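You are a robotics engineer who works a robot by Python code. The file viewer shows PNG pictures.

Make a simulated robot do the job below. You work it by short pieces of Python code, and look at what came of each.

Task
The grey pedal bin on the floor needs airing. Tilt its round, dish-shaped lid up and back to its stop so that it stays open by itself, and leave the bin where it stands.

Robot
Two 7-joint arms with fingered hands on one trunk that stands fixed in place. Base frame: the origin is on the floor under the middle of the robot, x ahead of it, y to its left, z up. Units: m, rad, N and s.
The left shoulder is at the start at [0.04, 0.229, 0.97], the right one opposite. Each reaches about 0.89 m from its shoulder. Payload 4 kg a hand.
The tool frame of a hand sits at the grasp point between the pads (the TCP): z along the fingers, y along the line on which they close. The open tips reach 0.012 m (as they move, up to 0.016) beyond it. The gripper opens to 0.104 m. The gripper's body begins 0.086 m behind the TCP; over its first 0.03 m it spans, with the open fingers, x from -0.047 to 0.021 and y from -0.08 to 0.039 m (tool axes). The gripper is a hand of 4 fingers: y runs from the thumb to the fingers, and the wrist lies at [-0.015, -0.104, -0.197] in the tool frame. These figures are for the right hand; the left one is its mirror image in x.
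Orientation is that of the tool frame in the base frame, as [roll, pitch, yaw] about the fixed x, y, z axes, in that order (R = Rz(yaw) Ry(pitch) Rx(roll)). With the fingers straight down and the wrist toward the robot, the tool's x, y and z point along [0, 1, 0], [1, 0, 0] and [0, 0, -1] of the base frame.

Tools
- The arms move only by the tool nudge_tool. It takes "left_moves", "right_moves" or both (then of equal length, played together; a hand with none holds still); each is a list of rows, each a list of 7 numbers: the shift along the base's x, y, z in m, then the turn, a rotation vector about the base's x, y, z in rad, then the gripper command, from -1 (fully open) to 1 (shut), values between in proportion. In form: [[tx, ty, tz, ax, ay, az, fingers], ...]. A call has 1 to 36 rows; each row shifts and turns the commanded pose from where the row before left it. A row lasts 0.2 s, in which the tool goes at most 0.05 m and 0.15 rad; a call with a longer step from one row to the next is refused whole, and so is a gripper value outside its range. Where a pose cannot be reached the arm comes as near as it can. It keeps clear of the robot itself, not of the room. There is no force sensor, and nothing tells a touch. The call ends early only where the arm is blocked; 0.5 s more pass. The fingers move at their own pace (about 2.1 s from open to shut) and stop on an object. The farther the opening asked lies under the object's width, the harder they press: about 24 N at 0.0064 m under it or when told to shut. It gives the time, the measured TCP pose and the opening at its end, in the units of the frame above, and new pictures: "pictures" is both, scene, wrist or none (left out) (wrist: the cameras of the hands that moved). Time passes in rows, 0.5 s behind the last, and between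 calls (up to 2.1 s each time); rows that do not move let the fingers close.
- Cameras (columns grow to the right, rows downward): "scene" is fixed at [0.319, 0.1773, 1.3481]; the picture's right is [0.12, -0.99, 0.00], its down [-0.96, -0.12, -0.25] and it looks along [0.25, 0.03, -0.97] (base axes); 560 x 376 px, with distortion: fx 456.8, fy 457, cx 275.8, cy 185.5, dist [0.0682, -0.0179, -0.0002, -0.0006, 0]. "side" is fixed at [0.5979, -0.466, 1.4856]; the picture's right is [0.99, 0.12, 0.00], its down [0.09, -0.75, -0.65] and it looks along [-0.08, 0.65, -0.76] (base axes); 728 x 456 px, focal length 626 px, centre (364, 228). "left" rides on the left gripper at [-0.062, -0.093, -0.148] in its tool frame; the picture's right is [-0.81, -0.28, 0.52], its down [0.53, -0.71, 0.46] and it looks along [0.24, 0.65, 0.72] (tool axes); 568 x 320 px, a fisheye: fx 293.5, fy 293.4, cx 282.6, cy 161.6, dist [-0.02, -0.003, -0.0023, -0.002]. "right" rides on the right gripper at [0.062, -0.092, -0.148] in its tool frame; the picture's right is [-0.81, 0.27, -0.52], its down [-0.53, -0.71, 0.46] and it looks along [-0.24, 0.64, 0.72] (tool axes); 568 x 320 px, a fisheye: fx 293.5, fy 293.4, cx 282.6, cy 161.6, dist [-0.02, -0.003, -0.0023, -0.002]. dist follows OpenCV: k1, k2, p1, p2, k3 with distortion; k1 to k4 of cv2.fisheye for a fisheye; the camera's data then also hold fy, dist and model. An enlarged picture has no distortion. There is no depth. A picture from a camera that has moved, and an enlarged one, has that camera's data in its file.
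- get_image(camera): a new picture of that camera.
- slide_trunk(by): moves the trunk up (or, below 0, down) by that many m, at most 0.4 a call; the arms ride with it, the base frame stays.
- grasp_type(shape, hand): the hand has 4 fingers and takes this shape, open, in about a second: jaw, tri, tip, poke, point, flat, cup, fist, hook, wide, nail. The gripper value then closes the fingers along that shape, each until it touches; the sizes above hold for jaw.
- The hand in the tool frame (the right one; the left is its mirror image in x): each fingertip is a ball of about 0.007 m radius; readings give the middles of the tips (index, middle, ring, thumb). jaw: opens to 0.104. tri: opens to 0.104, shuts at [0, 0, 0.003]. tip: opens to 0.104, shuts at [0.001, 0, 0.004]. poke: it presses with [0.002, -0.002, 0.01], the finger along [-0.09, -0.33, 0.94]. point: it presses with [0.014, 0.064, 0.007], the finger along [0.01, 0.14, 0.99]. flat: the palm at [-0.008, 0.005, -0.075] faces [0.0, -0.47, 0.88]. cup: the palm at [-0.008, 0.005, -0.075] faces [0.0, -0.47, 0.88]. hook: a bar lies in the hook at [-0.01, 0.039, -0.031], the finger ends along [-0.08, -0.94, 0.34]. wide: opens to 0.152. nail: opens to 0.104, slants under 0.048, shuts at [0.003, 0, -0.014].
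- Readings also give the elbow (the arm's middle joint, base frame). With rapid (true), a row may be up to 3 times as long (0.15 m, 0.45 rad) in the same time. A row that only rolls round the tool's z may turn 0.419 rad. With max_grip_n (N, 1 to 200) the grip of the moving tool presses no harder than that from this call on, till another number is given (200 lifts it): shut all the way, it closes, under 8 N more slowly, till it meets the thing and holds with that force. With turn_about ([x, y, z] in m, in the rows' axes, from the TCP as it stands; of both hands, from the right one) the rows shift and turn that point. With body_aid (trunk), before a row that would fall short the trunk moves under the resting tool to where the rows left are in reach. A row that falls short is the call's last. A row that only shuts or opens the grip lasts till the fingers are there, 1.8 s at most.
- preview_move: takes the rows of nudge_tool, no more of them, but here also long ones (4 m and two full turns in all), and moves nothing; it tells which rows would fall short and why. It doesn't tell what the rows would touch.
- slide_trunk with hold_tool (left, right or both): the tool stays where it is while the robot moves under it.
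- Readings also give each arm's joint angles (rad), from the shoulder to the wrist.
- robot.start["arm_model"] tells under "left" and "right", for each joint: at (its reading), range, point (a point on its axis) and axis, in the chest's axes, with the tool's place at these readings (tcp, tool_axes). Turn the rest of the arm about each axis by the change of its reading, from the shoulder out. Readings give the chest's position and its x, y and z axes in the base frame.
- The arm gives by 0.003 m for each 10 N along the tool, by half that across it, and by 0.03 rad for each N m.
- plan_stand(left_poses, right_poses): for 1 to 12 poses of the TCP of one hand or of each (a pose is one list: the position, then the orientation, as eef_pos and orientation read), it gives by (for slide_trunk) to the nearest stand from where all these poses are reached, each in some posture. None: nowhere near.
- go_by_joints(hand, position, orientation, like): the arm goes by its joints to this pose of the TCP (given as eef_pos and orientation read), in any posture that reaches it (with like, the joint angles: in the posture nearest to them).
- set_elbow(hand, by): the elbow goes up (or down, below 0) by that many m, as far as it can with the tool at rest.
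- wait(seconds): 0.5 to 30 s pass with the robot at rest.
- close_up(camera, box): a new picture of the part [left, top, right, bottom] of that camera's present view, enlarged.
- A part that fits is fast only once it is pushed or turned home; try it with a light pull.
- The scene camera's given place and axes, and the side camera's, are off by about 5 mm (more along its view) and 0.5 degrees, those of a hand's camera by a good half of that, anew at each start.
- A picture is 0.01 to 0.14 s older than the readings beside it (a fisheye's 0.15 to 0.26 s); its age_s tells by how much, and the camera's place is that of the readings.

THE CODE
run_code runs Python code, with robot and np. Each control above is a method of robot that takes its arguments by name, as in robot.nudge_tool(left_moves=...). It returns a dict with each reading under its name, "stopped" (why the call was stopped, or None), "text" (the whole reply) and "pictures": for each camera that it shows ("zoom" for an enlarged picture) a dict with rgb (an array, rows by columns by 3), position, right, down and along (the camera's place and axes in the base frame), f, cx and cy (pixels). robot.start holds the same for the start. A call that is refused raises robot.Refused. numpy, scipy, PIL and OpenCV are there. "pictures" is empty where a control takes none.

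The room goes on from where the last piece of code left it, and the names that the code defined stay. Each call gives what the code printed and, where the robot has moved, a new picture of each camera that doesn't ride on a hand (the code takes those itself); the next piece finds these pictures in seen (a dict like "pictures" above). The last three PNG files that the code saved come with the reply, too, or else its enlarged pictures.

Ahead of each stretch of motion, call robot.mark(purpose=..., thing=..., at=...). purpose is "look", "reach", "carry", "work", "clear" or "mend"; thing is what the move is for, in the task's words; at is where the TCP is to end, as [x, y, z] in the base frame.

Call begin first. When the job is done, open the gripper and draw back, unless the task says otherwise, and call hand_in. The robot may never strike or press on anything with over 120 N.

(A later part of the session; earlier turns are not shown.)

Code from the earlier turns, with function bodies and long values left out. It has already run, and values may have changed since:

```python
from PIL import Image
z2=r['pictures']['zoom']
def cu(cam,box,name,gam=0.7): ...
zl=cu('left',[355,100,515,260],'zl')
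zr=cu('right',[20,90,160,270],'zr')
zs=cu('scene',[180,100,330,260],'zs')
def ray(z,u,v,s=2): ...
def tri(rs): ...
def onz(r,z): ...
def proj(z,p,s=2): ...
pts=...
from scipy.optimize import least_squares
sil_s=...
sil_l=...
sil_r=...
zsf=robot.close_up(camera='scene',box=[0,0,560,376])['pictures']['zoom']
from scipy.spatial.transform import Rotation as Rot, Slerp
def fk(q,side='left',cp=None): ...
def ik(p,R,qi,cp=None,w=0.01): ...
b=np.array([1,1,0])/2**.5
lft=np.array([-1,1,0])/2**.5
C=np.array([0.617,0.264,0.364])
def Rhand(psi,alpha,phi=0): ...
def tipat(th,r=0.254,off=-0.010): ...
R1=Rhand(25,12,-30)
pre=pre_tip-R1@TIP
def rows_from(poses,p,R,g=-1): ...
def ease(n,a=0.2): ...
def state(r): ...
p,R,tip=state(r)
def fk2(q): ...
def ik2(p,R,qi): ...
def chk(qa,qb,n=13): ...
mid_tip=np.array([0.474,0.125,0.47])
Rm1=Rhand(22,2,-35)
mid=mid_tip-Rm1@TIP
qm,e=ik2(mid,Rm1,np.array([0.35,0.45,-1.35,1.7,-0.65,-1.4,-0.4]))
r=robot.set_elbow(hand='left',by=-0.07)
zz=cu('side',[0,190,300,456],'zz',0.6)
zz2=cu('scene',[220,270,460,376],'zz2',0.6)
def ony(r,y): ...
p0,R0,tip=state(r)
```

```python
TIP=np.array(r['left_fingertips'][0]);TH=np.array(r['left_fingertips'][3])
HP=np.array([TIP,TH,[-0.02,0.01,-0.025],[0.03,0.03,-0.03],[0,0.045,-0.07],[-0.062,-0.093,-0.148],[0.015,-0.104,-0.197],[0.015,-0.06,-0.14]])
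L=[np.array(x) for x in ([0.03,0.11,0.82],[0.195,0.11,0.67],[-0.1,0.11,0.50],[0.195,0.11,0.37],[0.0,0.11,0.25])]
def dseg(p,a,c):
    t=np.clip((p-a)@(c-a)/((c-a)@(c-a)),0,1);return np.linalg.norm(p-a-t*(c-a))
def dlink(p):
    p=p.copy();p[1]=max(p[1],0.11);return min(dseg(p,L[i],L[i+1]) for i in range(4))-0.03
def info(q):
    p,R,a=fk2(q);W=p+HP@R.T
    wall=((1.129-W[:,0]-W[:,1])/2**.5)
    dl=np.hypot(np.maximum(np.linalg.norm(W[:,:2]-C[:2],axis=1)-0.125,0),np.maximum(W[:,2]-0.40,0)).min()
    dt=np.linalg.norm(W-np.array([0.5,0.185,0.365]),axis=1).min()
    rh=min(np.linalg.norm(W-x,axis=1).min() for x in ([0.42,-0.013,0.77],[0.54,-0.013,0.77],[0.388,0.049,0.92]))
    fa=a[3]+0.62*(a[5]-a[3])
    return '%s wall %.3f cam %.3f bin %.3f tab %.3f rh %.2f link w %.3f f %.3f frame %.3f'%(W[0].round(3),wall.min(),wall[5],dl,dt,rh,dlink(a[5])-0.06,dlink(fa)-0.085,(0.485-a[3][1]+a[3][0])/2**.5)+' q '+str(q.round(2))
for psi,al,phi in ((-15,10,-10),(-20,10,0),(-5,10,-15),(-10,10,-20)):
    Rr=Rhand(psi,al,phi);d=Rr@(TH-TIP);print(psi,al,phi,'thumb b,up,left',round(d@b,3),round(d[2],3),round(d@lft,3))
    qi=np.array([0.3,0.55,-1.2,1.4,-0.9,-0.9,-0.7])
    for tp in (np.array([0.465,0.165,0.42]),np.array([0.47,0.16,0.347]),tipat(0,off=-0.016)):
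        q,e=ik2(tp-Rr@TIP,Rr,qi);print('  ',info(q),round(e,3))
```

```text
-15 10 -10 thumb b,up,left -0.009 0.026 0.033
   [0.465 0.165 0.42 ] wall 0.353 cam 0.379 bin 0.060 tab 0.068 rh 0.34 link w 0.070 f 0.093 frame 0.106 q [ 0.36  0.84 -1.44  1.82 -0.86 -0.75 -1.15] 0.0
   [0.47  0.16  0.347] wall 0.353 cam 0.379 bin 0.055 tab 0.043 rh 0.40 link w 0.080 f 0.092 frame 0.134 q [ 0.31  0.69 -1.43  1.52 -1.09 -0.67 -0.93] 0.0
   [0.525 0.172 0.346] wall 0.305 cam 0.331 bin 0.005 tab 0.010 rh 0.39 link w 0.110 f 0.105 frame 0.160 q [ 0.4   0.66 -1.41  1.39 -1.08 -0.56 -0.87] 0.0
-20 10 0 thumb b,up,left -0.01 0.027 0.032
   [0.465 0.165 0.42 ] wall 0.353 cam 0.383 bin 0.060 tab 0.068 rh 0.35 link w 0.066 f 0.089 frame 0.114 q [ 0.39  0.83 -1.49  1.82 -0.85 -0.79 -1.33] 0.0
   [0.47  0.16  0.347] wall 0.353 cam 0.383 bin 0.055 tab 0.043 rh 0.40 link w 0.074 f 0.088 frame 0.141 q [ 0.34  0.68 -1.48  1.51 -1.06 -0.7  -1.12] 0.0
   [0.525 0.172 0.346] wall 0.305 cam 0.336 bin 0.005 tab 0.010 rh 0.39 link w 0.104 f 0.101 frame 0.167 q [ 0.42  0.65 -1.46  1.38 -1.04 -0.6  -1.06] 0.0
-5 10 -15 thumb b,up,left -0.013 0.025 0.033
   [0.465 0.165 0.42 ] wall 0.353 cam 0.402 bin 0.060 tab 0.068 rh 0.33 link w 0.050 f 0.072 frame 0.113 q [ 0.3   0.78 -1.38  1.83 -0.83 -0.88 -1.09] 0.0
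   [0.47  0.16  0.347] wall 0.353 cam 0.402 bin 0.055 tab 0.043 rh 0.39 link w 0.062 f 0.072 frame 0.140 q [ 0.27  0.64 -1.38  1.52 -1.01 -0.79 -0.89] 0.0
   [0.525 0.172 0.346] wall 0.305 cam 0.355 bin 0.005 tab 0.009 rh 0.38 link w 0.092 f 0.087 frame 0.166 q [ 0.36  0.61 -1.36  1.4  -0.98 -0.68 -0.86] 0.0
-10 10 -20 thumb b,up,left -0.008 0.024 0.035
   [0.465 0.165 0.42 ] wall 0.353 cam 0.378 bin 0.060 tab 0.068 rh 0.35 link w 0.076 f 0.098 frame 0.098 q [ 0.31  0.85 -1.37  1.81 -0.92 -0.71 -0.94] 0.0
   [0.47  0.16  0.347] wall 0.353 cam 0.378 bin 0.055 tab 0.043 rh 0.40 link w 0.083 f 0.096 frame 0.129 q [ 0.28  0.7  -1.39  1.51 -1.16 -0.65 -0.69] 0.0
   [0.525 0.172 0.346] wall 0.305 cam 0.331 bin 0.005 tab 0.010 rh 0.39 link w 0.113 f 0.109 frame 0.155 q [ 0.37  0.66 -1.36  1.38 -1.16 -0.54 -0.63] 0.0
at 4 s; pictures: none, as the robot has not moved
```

```python
R1=Rhand(-5,10,-10)
qn=np.array(r['left_joint angles'])
for tp in (np.array([0.465,0.160,0.42]),):
    qm,e=ik2(tp-R1@TIP,R1,np.array([0.3,0.70,-1.33,1.83,-0.83,-0.88,-1.05]))
    print(tp)
    for s in np.linspace(0,1,11): print('  ',info(qn+(qm-qn)*s))
mid_tip=tp;mid=tp-R1@TIP
```

```text
[0.465 0.16  0.42 ]
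   [0.524 0.407 0.727] wall 0.132 cam 0.284 bin 0.330 tab 0.425 rh 0.31 link w 0.349 f 0.249 frame 0.138 q [ 0.22  0.55  0.4   2.14  0.67 -1.82  0.  ]
   [0.545 0.392 0.695] wall 0.126 cam 0.289 bin 0.296 tab 0.392 rh 0.30 link w 0.323 f 0.231 frame 0.140 q [ 0.23  0.57  0.22  2.11  0.53 -1.73 -0.12]
   [0.561 0.376 0.663] wall 0.126 cam 0.298 bin 0.263 tab 0.359 rh 0.29 link w 0.291 f 0.208 frame 0.141 q [ 0.24  0.59  0.04  2.08  0.38 -1.64 -0.24]
   [0.572 0.358 0.632] wall 0.133 cam 0.309 bin 0.232 tab 0.326 rh 0.29 link w 0.255 f 0.183 frame 0.142 q [ 0.25  0.61 -0.13  2.05  0.23 -1.56 -0.36]
   [0.578 0.339 0.602] wall 0.147 cam 0.321 bin 0.202 tab 0.293 rh 0.27 link w 0.216 f 0.156 frame 0.142 q [ 0.25  0.63 -0.31  2.01  0.09 -1.47 -0.48]
   [0.579 0.317 0.572] wall 0.164 cam 0.333 bin 0.172 tab 0.258 rh 0.26 link w 0.175 f 0.128 frame 0.141 q [ 0.26  0.64 -0.49  1.98 -0.06 -1.38 -0.61]
   [0.574 0.292 0.543] wall 0.185 cam 0.346 bin 0.143 tab 0.221 rh 0.24 link w 0.133 f 0.102 frame 0.139 q [ 0.27  0.66 -0.67  1.95 -0.2  -1.29 -0.73]
   [0.563 0.263 0.515] wall 0.215 cam 0.358 bin 0.115 tab 0.180 rh 0.24 link w 0.093 f 0.079 frame 0.136 q [ 0.28  0.68 -0.85  1.92 -0.35 -1.21 -0.85]
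   [0.542 0.23  0.485] wall 0.252 cam 0.373 bin 0.085 tab 0.135 rh 0.26 link w 0.059 f 0.062 frame 0.133 q [ 0.29  0.7  -1.03  1.89 -0.5  -1.12 -0.97]
   [0.51  0.195 0.453] wall 0.300 cam 0.391 bin 0.053 tab 0.089 rh 0.29 link w 0.039 f 0.054 frame 0.128 q [ 0.29  0.72 -1.2   1.85 -0.64 -1.03 -1.09]
   [0.465 0.16  0.42 ] wall 0.356 cam 0.414 bin 0.062 tab 0.070 rh 0.33 link w 0.039 f 0.057 frame 0.122 q [ 0.3   0.74 -1.38  1.82 -0.79 -0.95 -1.22]
at 4 s; pictures: none, as the robot has not moved
```

```python
pre_tip=np.array([0.480,0.150,0.347]);pre=pre_tip-R1@TIP
robot.mark(purpose='reach',thing='tab of the pedal bin lid',at=pre.tolist())
r=robot.go_by_joints(hand='left',position=mid.tolist(),orientation=Rot.from_matrix(R1).as_euler('xyz').tolist(),like=qm.tolist())
print(r['text'])
p,R,tip=state(r);print('tip',tip,mid_tip,Rot.from_matrix(R@R1.T).as_rotvec())
z=robot.get_image(camera='left')['pictures']['left'];Image.fromarray((255*(z['rgb']/255.)**0.7).astype(np.uint8)).resize((1136,640),Image.LANCZOS).save('left.png')
zs2=cu('scene',[220,170,340,290],'zs');print(proj(zs2,tip))
zr2=cu('right',[60,180,160,280],'zr');print(proj(zr2,tip))
```

```text
time: 8.1
left_eef_pos: [0.4534, 0.1584, 0.4841]
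left_orientation: [-1.394, -0.174, -1.661]
left_width: 0.0002
left_shape: point
left_fingertips: [[-0.0144, 0.0629, 0.0006], [0.0103, -0.0072, -0.058], [0.0254, -0.0094, -0.063], [-0.0186, 0.0303, -0.0275]]
left_joint angles: [0.265, 0.714, -1.34, 1.794, -0.843, -0.93, -1.21]
left_elbow: [0.1185, 0.4321, 0.7021]
right_eef_pos: [0.4808, -0.0142, 0.7709]
right_orientation: [-3.141, 0.0, 1.571]
right_width: 0.1037
right_shape: jaw
right_fingertips: [[0.006, 0.0584, 0.0024], [-0.0115, 0.0594, 0.0039], [-0.0279, 0.0586, 0.0001], [0.0, -0.0593, 0.0015]]
right_joint angles: [1.667, 0.431, -1.655, 2.108, -2.173, 1.567, -1.44]
right_elbow: [0.3635, -0.3466, 0.9993]
trunk travel left (down, up): [-0.175, 0.332]
chest position: [0.0143, 0.0007, 0.9697]
chest axes: [[0.9999, 0.0, -0.0134], [0.0, 1.0, 0.0], [0.0134, 0.0, 0.9999]]
tip [0.4653 0.1608 0.4207] [0.465 0.16  0.42 ] [ 0.0004 -0.      0.0032]
zs {'position': array([0.319 , 0.1773, 1.3481]), 'right': array([ 0.1199, -0.9928,  0.    ]), 'down': array([-0.9607, -0.1161, -0.252 ]), 'along': array([ 0.2502,  0.0302, -0.9677]), 'f': 1433.3, 'cx': 266.8, 'cy': 48.7, 'age_s': 0.096} (375, 560, 3)
[638.221  389.7482]
zr {'position': array([0.3891, 0.048 , 0.9207]), 'right': array([ 0.2748, -0.81  ,  0.5182]), 'down': array([-0.7129, -0.5333, -0.4554]), 'along': array([ 0.6452, -0.2442, -0.7239]), 'f': 928.1, 'cx': 981.9, 'cy': -8.4, 'age_s': 0.187} (568, 568, 3)
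[369.5965 531.4539]
at 8 s; pictures: scene, side, left.png, zs.png, zr.png
```

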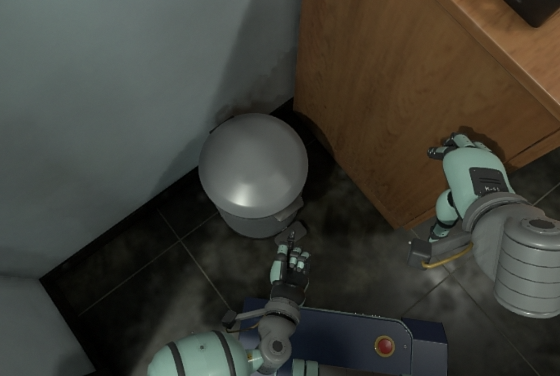

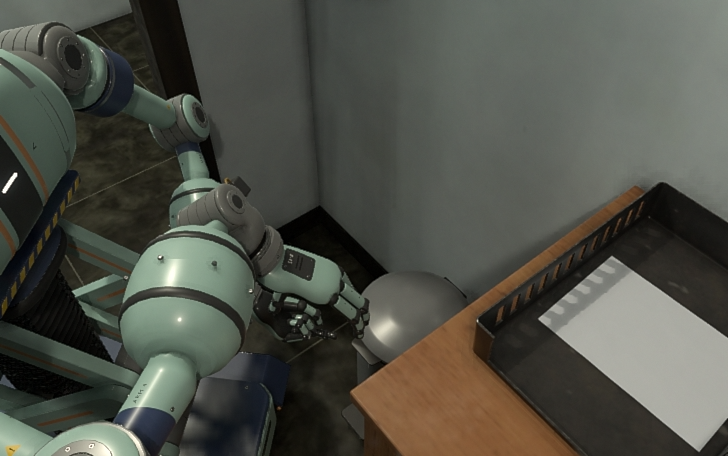

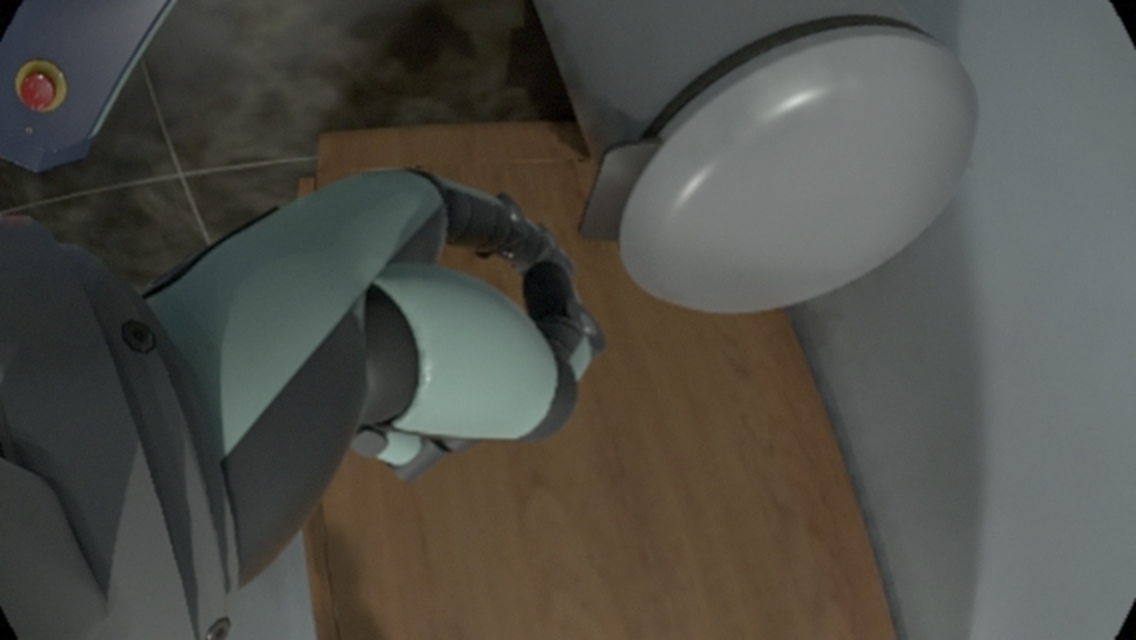

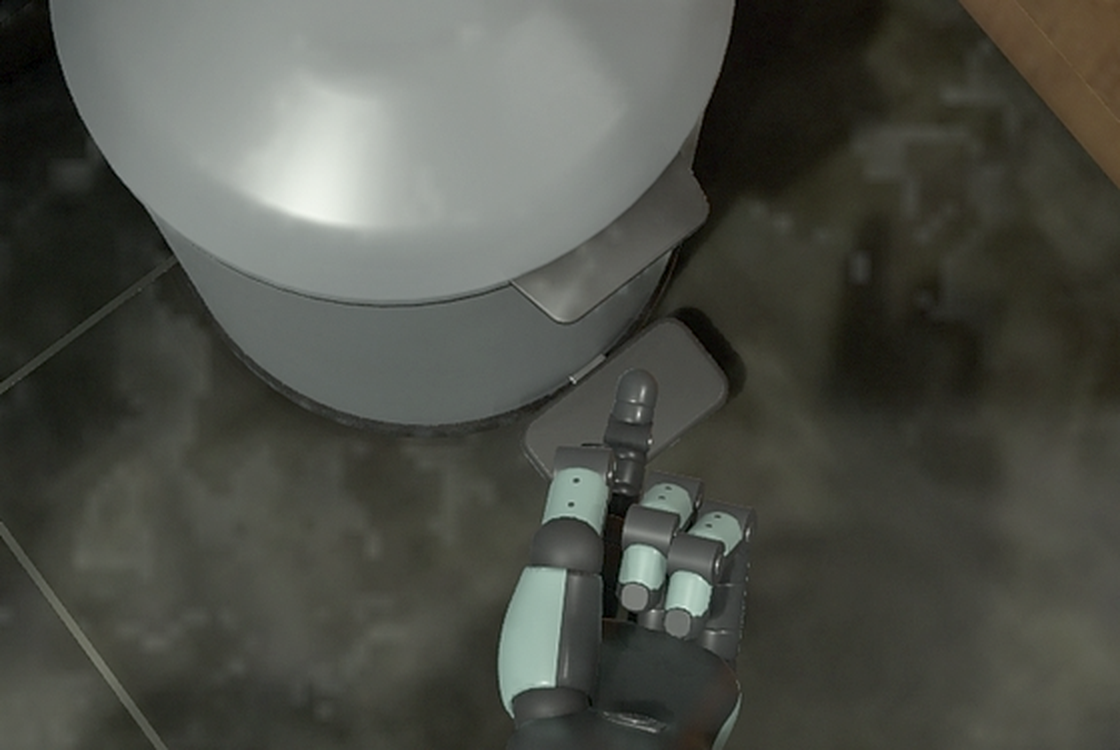

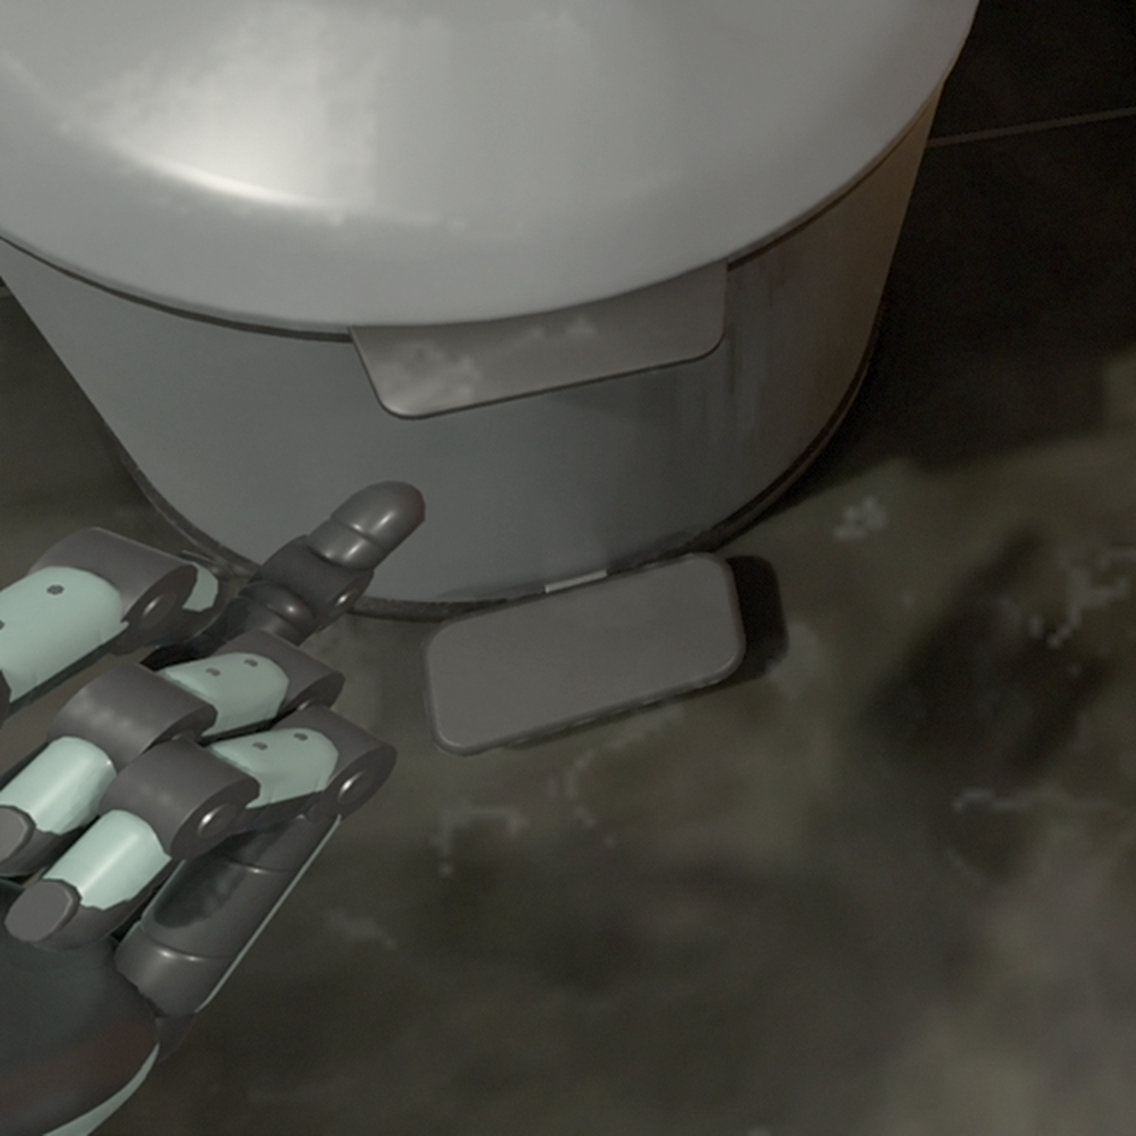

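```python
zl2=cu('left',[260,40,380,160],'zl');print(proj(zl2,tip))
for k in ('tabL_root','tabL_corner','tabR_corner','tabR_root'): print(k,proj(zl2,tri(pts[k])[0]))
```

```text
zl {'position': array([0.2977, 0.2426, 0.5367]), 'right': array([0.5366, 0.816 , 0.2151]), 'down': array([ 0.2877, -0.4166,  0.8624]), 'along': array([ 0.7933, -0.4009, -0.4583]), 'f': 1245.1, 'cx': 104.7, 'cy': 574.6, 'age_s': 0.183} (568, 568, 3)
[190.1517 948.118 ]
tabL_root [667.1718 454.4584]
tabL_corner [424.9028 477.4181]
tabR_corner [281.5535 844.1147]
tabR_root [445.3059 887.0137]
at 8 s; pictures: zl.png
```

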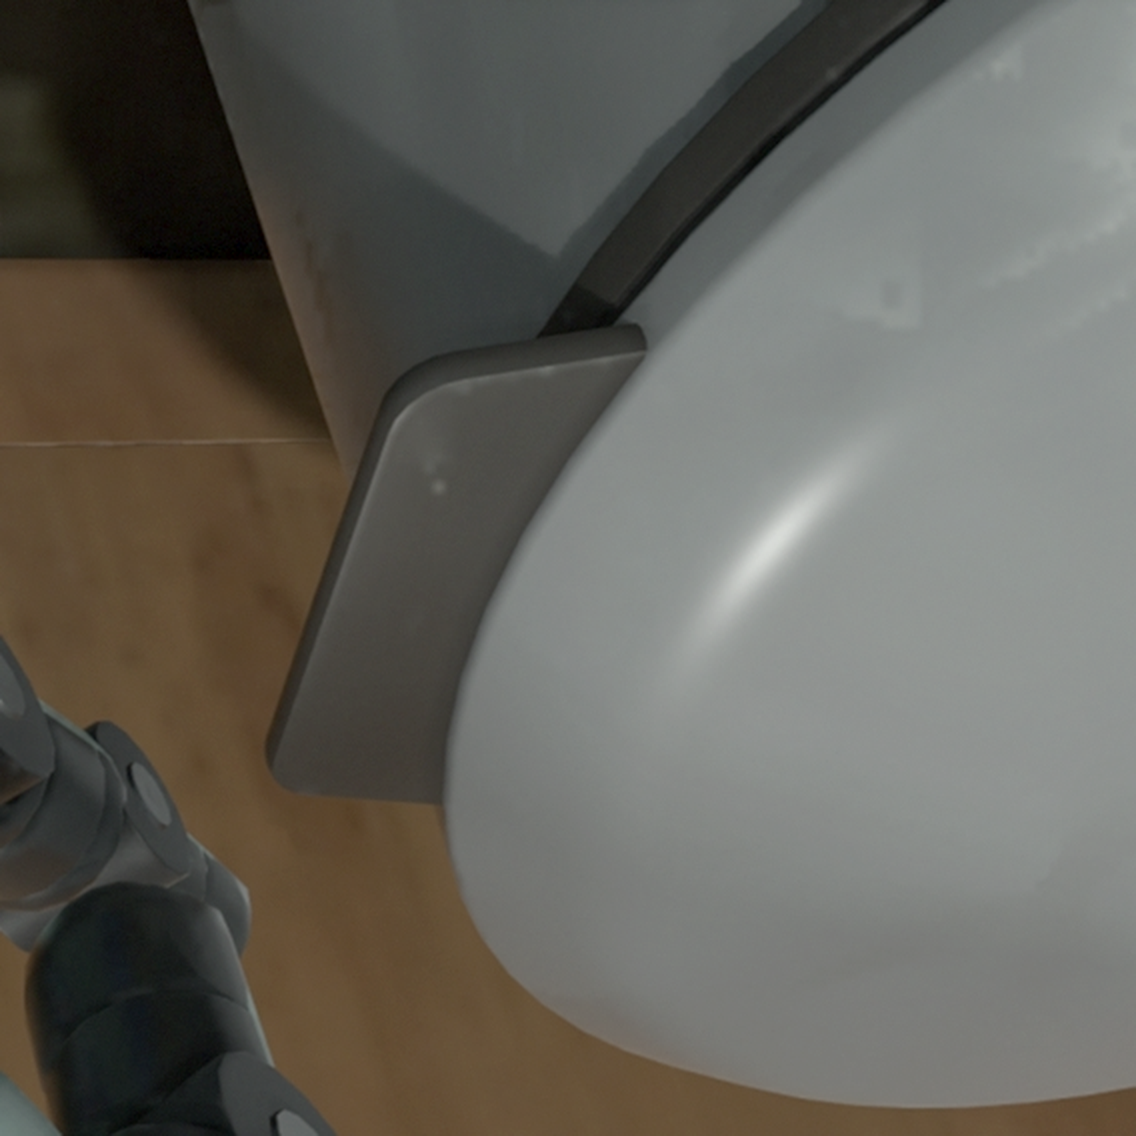

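```python
obs={
'Lroot':[('l',zl,771,605,2),('r',zr,645,657,2),('s',zs,640,540,2),('l',zl2,646,350,2),('s',zs2,511,282,2),('r',zr2,351,327,2)],
'Rroot':[('l',zl,806,399,2),('r',zr,881,615,2),('s',zs,774,451,2),('l',zl2,443,803,2),('s',zs2,692,168,2),('r',zr2,726,262,2)],
'Lc':[('l',zl,880,606,2),('r',zr,672,714,2),('s',zs,679,574,2),('d',z2,250,209,1),('l',zl2,405,390,2),('s',zs2,562,329,2),('r',zr2,392,421,2)],
'Rc':[('l',zl,903,420,2),('r',zr,877,671,2),('s',zs,793,488,2),('d',z2,301,263,1),('l',zl2,266,792,2),('s',zs2,713,214,2),('r',zr2,723,351,2)],
'hL':[('l',zl,55,483,2),('r',zr,586,142,2),('s',zs,345,151,2),('d',z2,468,62,1)],
'hR':[('l',zl,96,347,2),('r',zr,776,147,2),('s',zs,457,72,2),('d',z2,516,106,1)],
'ped':[('l',zl,733,786,2),('r',zr,767,820,2),('s',zs,686,613,2)],
'tile':[('r',zr,125,683,2),('s',zs,208,656,2)],
'tip':[('s',zs2,636,389,2),('r',zr2,392,511,2)],
}
names=list(obs);cams=['l','r','s','d']
def cray(c,z,u,v,s,x):
    o,d=ray(z,u,v,s);M=np.c_[z['right'],z['down'],z['along']];e=x[6*cams.index(c):][:6]
    return o+M@e[:3],Rot.from_rotvec(M@e[3:]).apply(d)
def res(x):
    out=[]
    for i,n in enumerate(names):
        P=x[24+3*i:][:3]
        for c,z,u,v,s in obs[n]:
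            o,d=cray(c,z,u,v,s,x);out+=list(np.cross(P-o,d)/0.001)
        if n=='tile': out.append(P[2]/0.0005)
        if n=='tip': out+=list((P-tip)/0.001)
    for j,c in enumerate(cams):
        k=0.6 if c in 'lr' else 1
        out+=list(x[6*j:6*j+3]/(0.004*k))+list(x[6*j+3:6*j+6]/(0.007*k))
    return np.array(out)
x0=np.r_[np.zeros(24),np.concatenate([tri([ray(*o[1:]) for o in obs[n]])[0] for n in names])]
s=least_squares(res,x0);X=s.x;print(s.cost,X[:24].reshape(4,6))
cov=np.linalg.inv(s.jac.T@s.jac)
PP={n:X[24+3*i:][:3] for i,n in enumerate(names)}
for i,n in enumerate(names):print(n,PP[n],np.sqrt(np.diag(cov))[24+3*i:][:3])
for c,z,sl in (('s',zs,sil_s),('l',zl,sil_l),('r',zr,sil_r)):
    Q=np.array([onz(cray(c,z,*p,2,X),PP['Lroot'][2])[:2] for p in sl])
    print(least_squares(lambda c:np.linalg.norm(Q-c[:2],axis=1)-c[2],[0.6,0.26,0.12],loss='soft_l1',f_scale=0.001).x)
```

```text
33.21796916277432 [[ 0.0003  0.0027  0.001  -0.003  -0.0005  0.0014]
 [-0.0026  0.0021 -0.0016 -0.0028  0.0018 -0.0021]
 [ 0.0031 -0.0024  0.0006 -0.0033 -0.0043 -0.008 ]
 [-0.0013  0.0003 -0.0011  0.0012 -0.001  -0.0009]]
Lroot [0.5062 0.2086 0.3583] [0.0013 0.0008 0.002 ]
Rroot [0.5576 0.1534 0.3596] [0.0014 0.0008 0.002 ]
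Lc [0.4915 0.1878 0.3598] [0.0012 0.0008 0.002 ]
Rc [0.5396 0.1407 0.358 ] [0.0013 0.0008 0.0019]
hL [0.6795 0.3768 0.3588] [0.002  0.0011 0.0028]
hR [0.727  0.329  0.3602] [0.002  0.001  0.0027]
ped [0.523  0.1861 0.0431] [0.0019 0.0013 0.0063]
tile [0.4648 0.4815 0.    ] [0.0019 0.0017 0.0005]
tip [0.4655 0.1607 0.4205] [0.0008 0.0008 0.001 ]
[0.6172 0.266  0.1244]
[0.6167 0.2658 0.1249]
[0.6164 0.2656 0.1244]
at 8 s; pictures: none, as the robot has not moved
```

```python
C=np.array([0.6168,0.2658,0.354]);H=C+b*0.120
def dtab(P):
    d=P-C;u,v,w=d@b,d@lft,d[2]
    return np.linalg.norm([max(-0.1434-u,0),max(abs(v)-0.035,0),max(-0.002-w,w-0.006,0)])
R2=Rhand(10,12,-4)
ins_tip=tipat(0,r=0.253,off=-0.015);print(ins_tip)
p0,R0,tip0=state(r)
sl=Slerp([0,1],Rot.from_matrix([R0,R2]))
c1=np.array([0.468,0.152,0.345]);c2=np.array([0.470,0.145,0.336])
poses=[];q=np.array(r['left_joint angles'])
for s in ease(10,0.25):
    t=(1-s)**3*tip0+3*(1-s)**2*s*c1+3*(1-s)*s*s*c2+s**3*ins_tip
    Rr=sl(min(1,s**2)).as_matrix();pp=t-Rr@TIP;poses.append((pp,Rr))
    q,e=ik2(pp,Rr,q)
    print('tip %.4f dip %.4f thumb %.4f ip %.4f'%tuple(dtab(pp+Rr@np.array(x)) for x in (TIP,TIP+[0,-0.003,-0.018],TH,[-0.02,0.012,-0.028])),info(q))
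rows=rows_from(poses,p0,R0)
print(robot.preview_move(left_moves=rows)['text'])
```

```text
[0.5228 0.1718 0.339 ]
tip 0.0642 dip 0.0725 thumb 0.0980 ip 0.1133 [0.466 0.16  0.411] wall 0.356 cam 0.415 bin 0.061 tab 0.063 rh 0.33 link w 0.045 f 0.056 frame 0.122 q [ 0.27  0.72 -1.34  1.79 -0.81 -0.92 -1.22]
tip 0.0519 dip 0.0619 thumb 0.0848 ip 0.0990 [0.466 0.157 0.394] wall 0.357 cam 0.417 bin 0.060 tab 0.052 rh 0.34 link w 0.058 f 0.054 frame 0.129 q [ 0.26  0.68 -1.35  1.72 -0.85 -0.9  -1.18]
tip 0.0428 dip 0.0544 thumb 0.0725 ip 0.0847 [0.468 0.155 0.375] wall 0.358 cam 0.420 bin 0.060 tab 0.045 rh 0.36 link w 0.071 f 0.051 frame 0.138 q [ 0.25  0.63 -1.35  1.63 -0.89 -0.89 -1.14]
tip 0.0393 dip 0.0516 thumb 0.0644 ip 0.0746 [0.471 0.153 0.36 ] wall 0.357 cam 0.424 bin 0.059 tab 0.043 rh 0.37 link w 0.059 f 0.048 frame 0.149 q [ 0.25  0.59 -1.35  1.56 -0.91 -0.9  -1.11]
tip 0.0365 dip 0.0491 thumb 0.0582 ip 0.0666 [0.475 0.153 0.35 ] wall 0.354 cam 0.427 bin 0.056 tab 0.043 rh 0.37 link w 0.048 f 0.045 frame 0.159 q [ 0.25  0.55 -1.34  1.5  -0.92 -0.91 -1.1 ]
tip 0.0320 dip 0.0448 thumb 0.0516 ip 0.0589 [0.482 0.154 0.344] wall 0.349 cam 0.429 bin 0.050 tab 0.042 rh 0.37 link w 0.042 f 0.042 frame 0.170 q [ 0.26  0.51 -1.33  1.45 -0.92 -0.93 -1.09]
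tip 0.0251 dip 0.0378 thumb 0.0430 ip 0.0501 [0.491 0.157 0.34 ] wall 0.340 cam 0.429 bin 0.041 tab 0.038 rh 0.37 link w 0.039 f 0.040 frame 0.182 q [ 0.26  0.47 -1.32  1.39 -0.91 -0.96 -1.1 ]
tip 0.0162 dip 0.0273 thumb 0.0317 ip 0.0395 [0.504 0.163 0.339] wall 0.327 cam 0.427 bin 0.028 tab 0.035 rh 0.36 link w 0.043 f 0.038 frame 0.197 q [ 0.28  0.42 -1.3   1.34 -0.9  -0.99 -1.11]
tip 0.0133 dip 0.0180 thumb 0.0207 ip 0.0312 [0.516 0.169 0.339] wall 0.314 cam 0.423 bin 0.015 tab 0.024 rh 0.36 link w 0.049 f 0.039 frame 0.209 q [ 0.29  0.39 -1.29  1.29 -0.88 -1.01 -1.12]
tip 0.0130 dip 0.0145 thumb 0.0149 ip 0.0275 [0.523 0.172 0.339] wall 0.307 cam 0.420 bin 0.008 tab 0.018 rh 0.35 link w 0.053 f 0.040 frame 0.216 q [ 0.3   0.37 -1.28  1.26 -0.88 -1.02 -1.12]
every row is in reach
left fingertips at the last pose, as now bent (base frame): [[0.522, 0.17, 0.338], [0.455, 0.139, 0.396], [0.452, 0.123, 0.399], [0.488, 0.171, 0.364]]
at 8 s; pictures: scene, side
```

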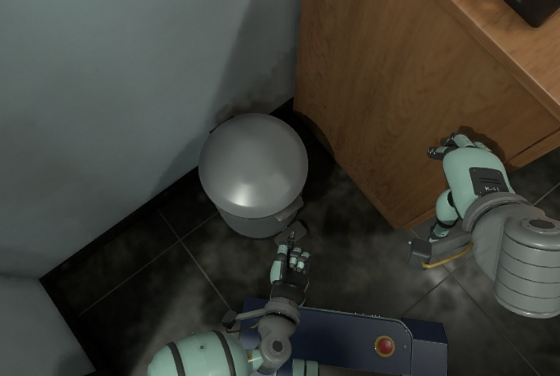

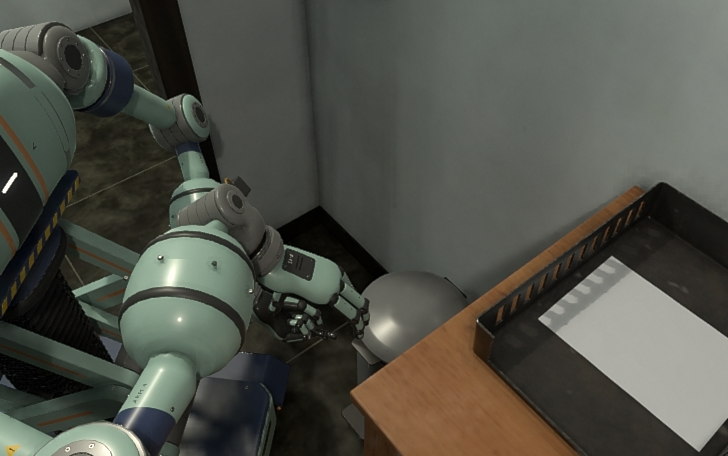

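```python
robot.mark(purpose='reach',thing='tab of the pedal bin lid',at=poses[-1][0].tolist())
r=robot.nudge_tool(left_moves=rows)
print(r['text'])
p,R,tip=state(r);print('tip',tip,ins_tip,Rot.from_matrix(R@R2.T).as_rotvec())
zl3=cu('left',[230,80,350,200],'zl');print(proj(zl3,tip))
zs3=cu('scene',[250,180,330,260],'zs');print(proj(zs3,tip))
zr3=cu('right',[60,180,160,280],'zr');print(proj(zr3,tip))
```

```text
time: 11.1
left_eef_pos: [0.5101, 0.1601, 0.4001]
left_orientation: [-1.363, -0.071, -1.408]
left_width: 0.0002
left_shape: point
left_fingertips: [[-0.0144, 0.0629, 0.0006], [0.0103, -0.0072, -0.058], [0.0254, -0.0094, -0.063], [-0.0186, 0.0303, -0.0275]]
left_joint angles: [0.435, 0.379, -1.511, 1.218, -0.794, -1.103, -0.981]
left_elbow: [0.179, 0.3269, 0.6724]
right_eef_pos: [0.4808, -0.0142, 0.7709]
right_orientation: [-3.141, 0.0, 1.571]
right_width: 0.1037
right_shape: jaw
right_fingertips: [[0.006, 0.0584, 0.0024], [-0.0115, 0.0594, 0.0039], [-0.0279, 0.0586, 0.0001], [0.0, -0.0593, 0.0015]]
right_joint angles: [1.665, 0.431, -1.656, 2.108, -2.175, 1.567, -1.44]
right_elbow: [0.365, -0.3448, 0.9974]
left joints allow a turn about the tool's z of: [0.698, -1.571]
trunk travel left (down, up): [-0.175, 0.332]
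chest position: [0.0127, -0.0003, 0.97]
chest axes: [[0.9999, 0.0, -0.0135], [0.0, 1.0, 0.0], [0.0135, 0.0, 0.9999]]
tip [0.5219 0.1722 0.3378] [0.5228 0.1718 0.339 ] [-0.0018  0.0022 -0.0071]
zl {'position': array([0.3376, 0.1978, 0.4537]), 'right': array([0.3094, 0.8967, 0.3164]), 'down': array([ 0.3724, -0.4204,  0.8274]), 'along': array([ 0.875 , -0.1382, -0.464 ]), 'f': 1329.9, 'cx': 247.5, 'cy': 388.6, 'age_s': 0.208} (568, 568, 3)
[463.4061 576.9579]
zs {'position': array([0.319 , 0.1773, 1.3481]), 'right': array([ 0.1199, -0.9928,  0.    ]), 'down': array([-0.9607, -0.1161, -0.252 ]), 'along': array([ 0.2502,  0.0302, -0.9677]), 'f': 2148.5, 'cx': 213.3, 'cy': 25.7, 'age_s': 0.088} (375, 560, 3)
[550.0179 303.8815]
zr {'position': array([0.3891, 0.048 , 0.9207]), 'right': array([ 0.2749, -0.8099,  0.5182]), 'down': array([-0.7129, -0.5334, -0.4553]), 'along': array([ 0.6452, -0.2441, -0.724 ]), 'f': 928.1, 'cx': 981.9, 'cy': -8.4, 'age_s': 0.179} (568, 568, 3)
[540.6368 390.0832]
at 11 s; pictures: scene, side, zl.png, zs.png, zr.png
```

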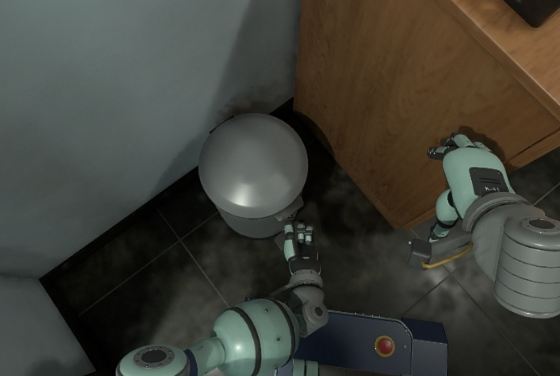

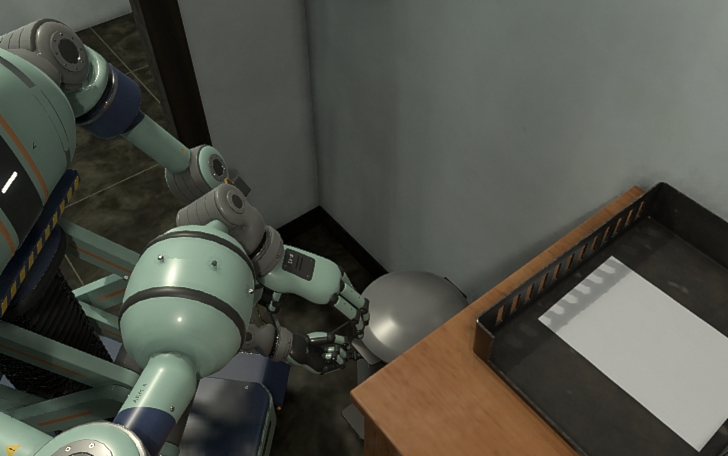

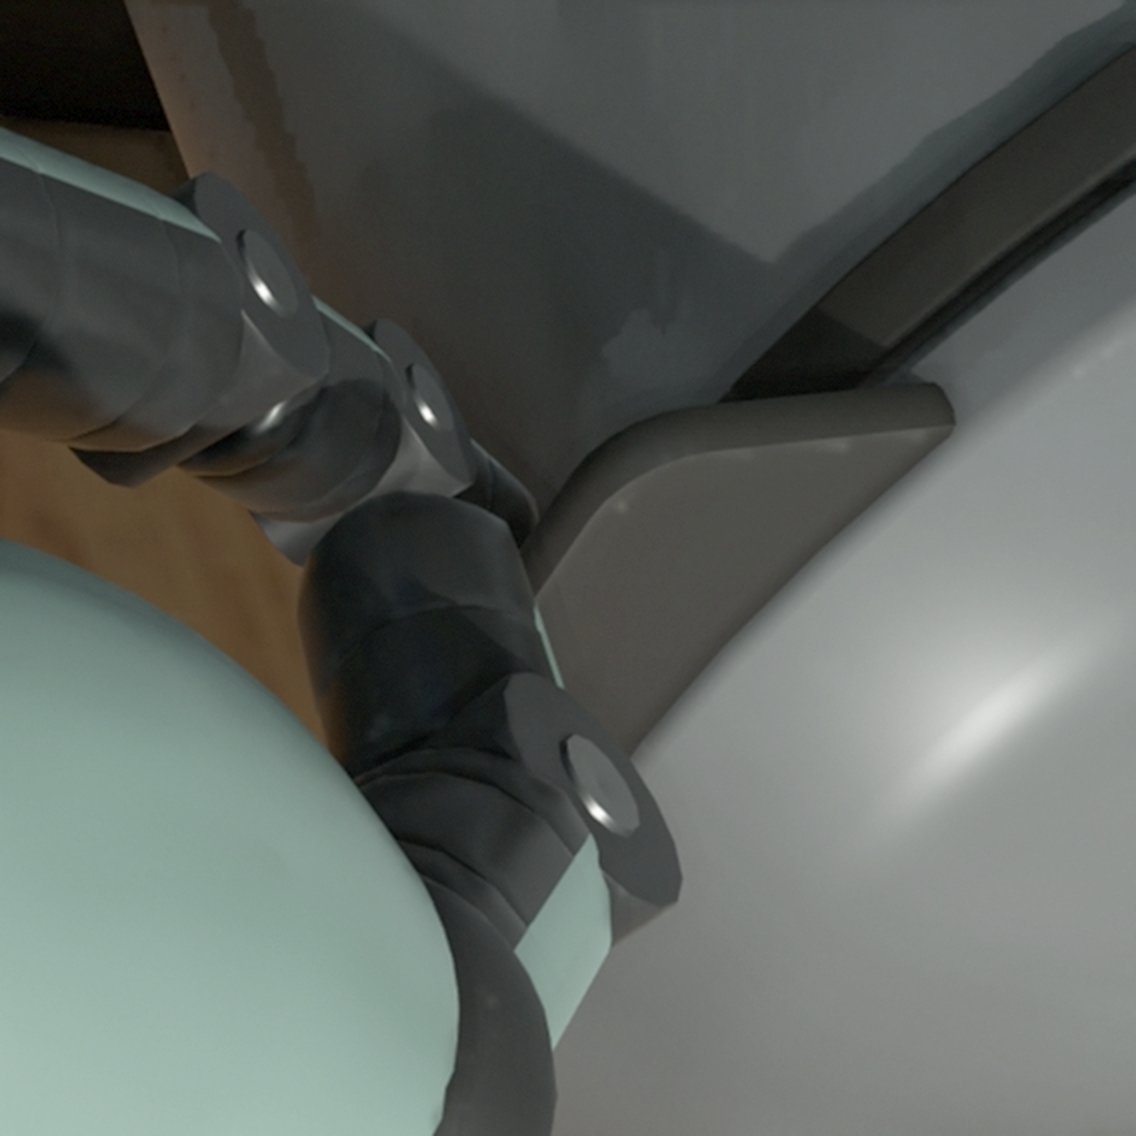

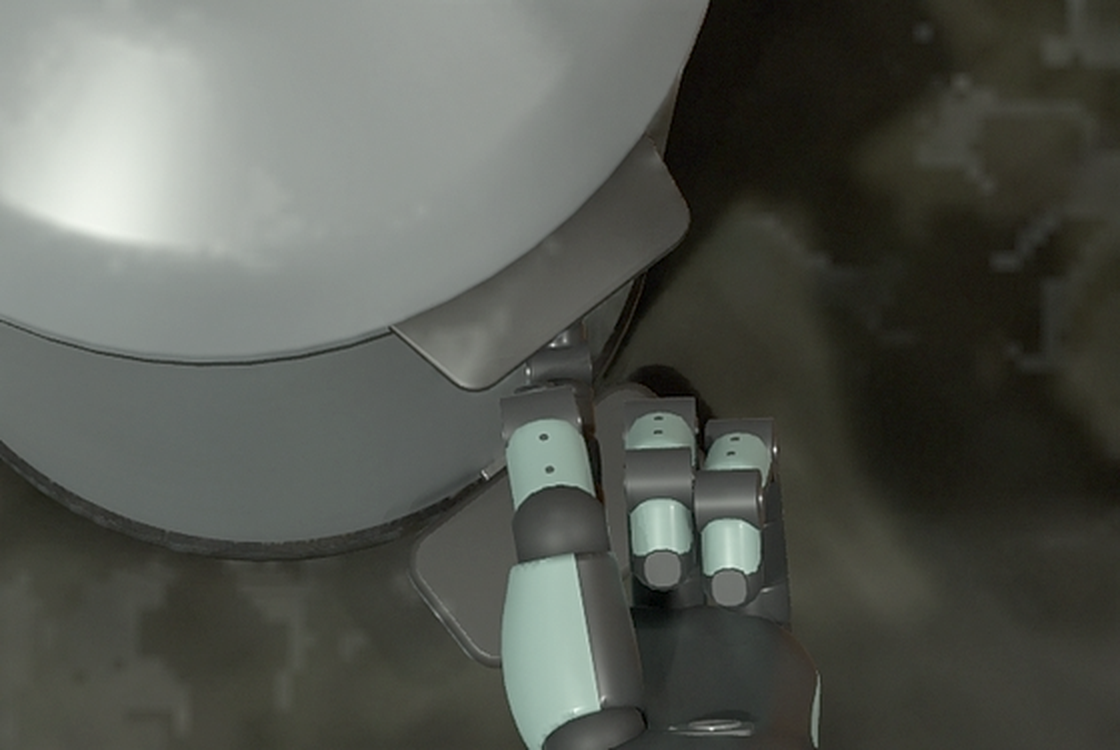

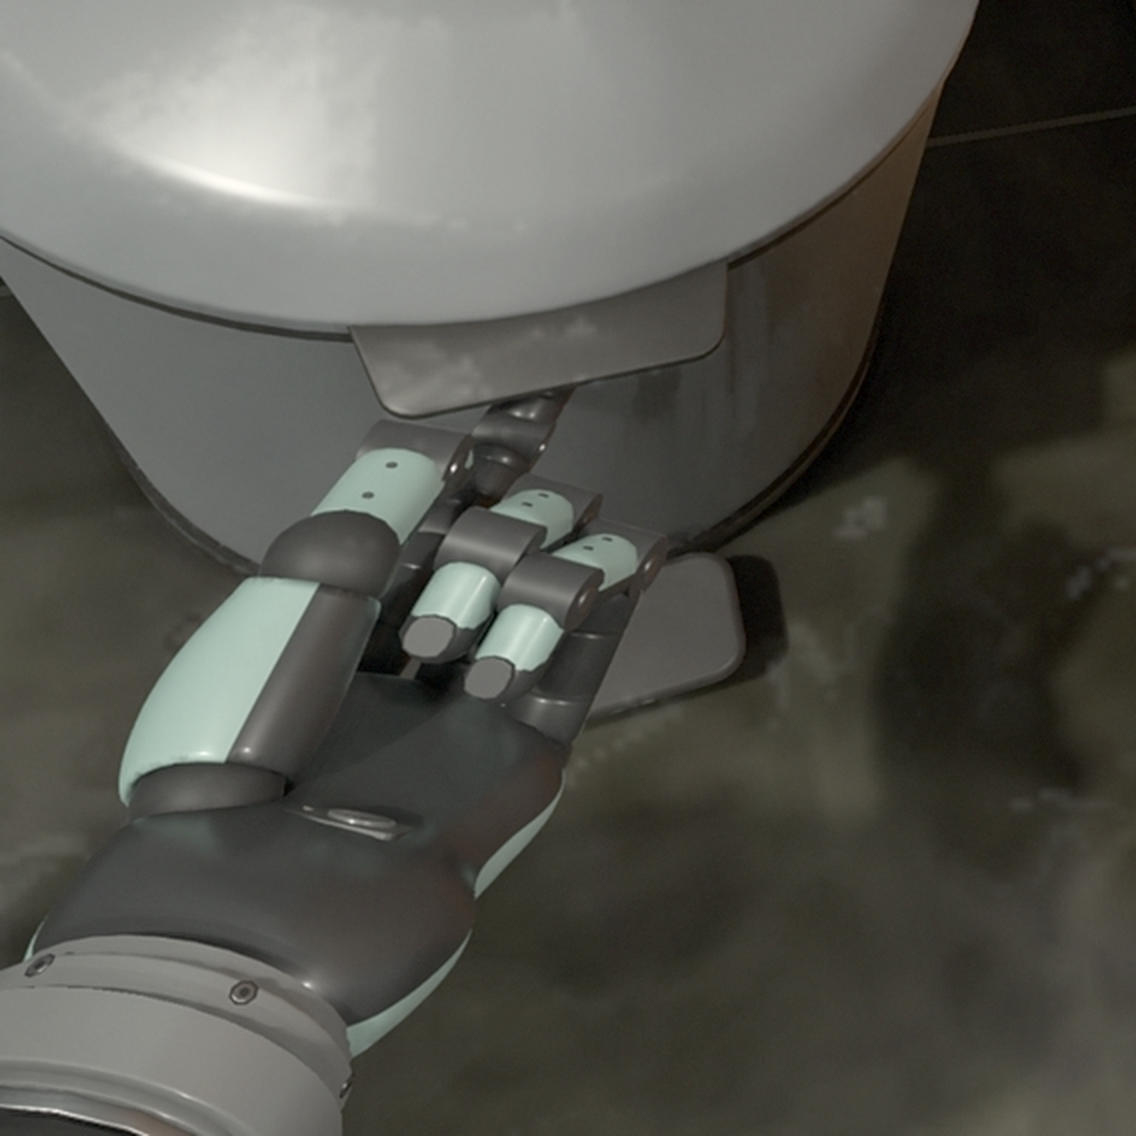

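```python
p0,R0,tip0=state(r)
R3=Rhand(22,10,-4);sl=Slerp([0,1],Rot.from_matrix([R2,R3]))
def pose_at(th,rad=None):
    rad=0.253-0.003*min(1,max(th,0)/25) if rad is None else rad
    Rr=sl(np.clip((th-35)/50,0,1)).as_matrix()
    return tipat(th,r=rad,off=-0.007)-Rr@TIP,Rr
ths=-2+74*ease(18,0.25)
poses=[pose_at(t) for t in ths];q=np.array(r['left_joint angles'])
for t,(pp,Rr) in list(zip(ths,poses))[::3]:
    q,e=ik2(pp,Rr,q);print(round(t),info(q))
rows=rows_from(poses,p0,R0)
pv=robot.preview_move(left_moves=rows);print(pv['text'])
assert 'every row is in reach' in pv['text']
robot.mark(purpose='work',thing='lid of the pedal bin',at=poses[-1][0].tolist())
r=robot.nudge_tool(left_moves=rows,pictures='wrist')
print(r['text'])
p,R,tip=state(r);print('tip',tip,tipat(72,0.25,-0.007))
Image.fromarray((255*(r['pictures']['left']['rgb']/255.)**0.7).astype(np.uint8)).resize((1136,640),Image.LANCZOS).save('left.png')
zd4=cu('side',[340,160,520,340],'zd');print(proj(zd4,tip))
zr4=cu('right',[20,20,220,270],'zr');print(proj(zr4,tip))
```

```text
-1 [0.523 0.172 0.344] wall 0.307 cam 0.420 bin 0.008 tab 0.018 rh 0.35 link w 0.057 f 0.040 frame 0.233 q [ 0.44  0.4  -1.5   1.29 -0.75 -1.12 -1.03]
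10 [0.525 0.174 0.391] wall 0.303 cam 0.416 bin 0.004 tab 0.038 rh 0.31 link w 0.085 f 0.027 frame 0.216 q [ 0.46  0.49 -1.48  1.5  -0.67 -1.19 -1.15]
25 [0.539 0.188 0.453] wall 0.284 cam 0.397 bin 0.053 tab 0.097 rh 0.26 link w 0.051 f 0.029 frame 0.199 q [ 0.52  0.6  -1.45  1.72 -0.56 -1.25 -1.28]
40 [0.563 0.212 0.509] wall 0.250 cam 0.366 bin 0.109 tab 0.149 rh 0.22 link w 0.057 f 0.054 frame 0.190 q [ 0.6   0.68 -1.4   1.85 -0.43 -1.28 -1.38]
55 [0.596 0.245 0.555] wall 0.203 cam 0.327 bin 0.155 tab 0.199 rh 0.21 link w 0.099 f 0.091 frame 0.190 q [ 0.69  0.73 -1.33  1.88 -0.28 -1.3  -1.45]
68 [0.632 0.281 0.584] wall 0.153 cam 0.283 bin 0.184 tab 0.241 rh 0.21 link w 0.151 f 0.130 frame 0.194 q [ 0.76  0.76 -1.27  1.83 -0.17 -1.28 -1.5 ]
every row is in reach
left fingertips at the last pose, as now bent (base frame): [[0.642, 0.29, 0.59], [0.583, 0.248, 0.649], [0.582, 0.232, 0.653], [0.61, 0.285, 0.617]]
time: 15.8
left_eef_pos: [0.6347, 0.2766, 0.6516]
left_orientation: [-1.383, -0.074, -1.243]
left_width: 0.0002
left_shape: point
left_fingertips: [[-0.0144, 0.0629, 0.0006], [0.0103, -0.0072, -0.058], [0.0254, -0.0094, -0.063], [-0.0186, 0.0303, -0.0275]]
left_joint angles: [0.775, 0.757, -1.262, 1.799, -0.182, -1.253, -1.487]
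left_elbow: [0.2368, 0.4458, 0.7841]
right_eef_pos: [0.4809, -0.0142, 0.7709]
right_orientation: [-3.141, 0.0, 1.571]
right_width: 0.1037
right_shape: jaw
right_fingertips: [[0.006, 0.0584, 0.0024], [-0.0115, 0.0594, 0.0039], [-0.0279, 0.0586, 0.0001], [0.0, -0.0593, 0.0015]]
right_joint angles: [1.667, 0.431, -1.655, 2.108, -2.175, 1.567, -1.44]
right_elbow: [0.3657, -0.3425, 0.9967]
left joints allow a turn about the tool's z of: [2.269, -1.222]
trunk travel left (down, up): [-0.175, 0.332]
chest position: [0.0128, -0.0003, 0.9695]
chest axes: [[0.9999, 0.0, -0.0136], [0.0, 1.0, 0.0], [0.0136, 0.0, 0.9999]]
tip [0.6432 0.2898 0.589 ] [0.6423 0.2913 0.5896]
zd {'position': array([ 0.5979, -0.466 ,  1.4856]), 'right': array([0.9932, 0.1162, 0.    ]), 'down': array([ 0.0881, -0.7529, -0.6523]), 'along': array([-0.0758,  0.6478, -0.758 ]), 'f': 1586.9, 'cx': 196.8, 'cy': 172.3, 'age_s': 0.093} (456, 728, 3)
[755.7492 398.8723]
zr {'position': array([0.3891, 0.048 , 0.9207]), 'right': array([ 0.2748, -0.81  ,  0.5182]), 'down': array([-0.7129, -0.5333, -0.4554]), 'along': array([ 0.6452, -0.2441, -0.7239]), 'f': 401.5, 'cx': 635.3, 'cy': 331.9, 'age_s': 0.182} (568, 568, 3)
[577.6819 294.0284]
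at 16 s; pictures: scene, side, left.png, zd.png, zr.png
```

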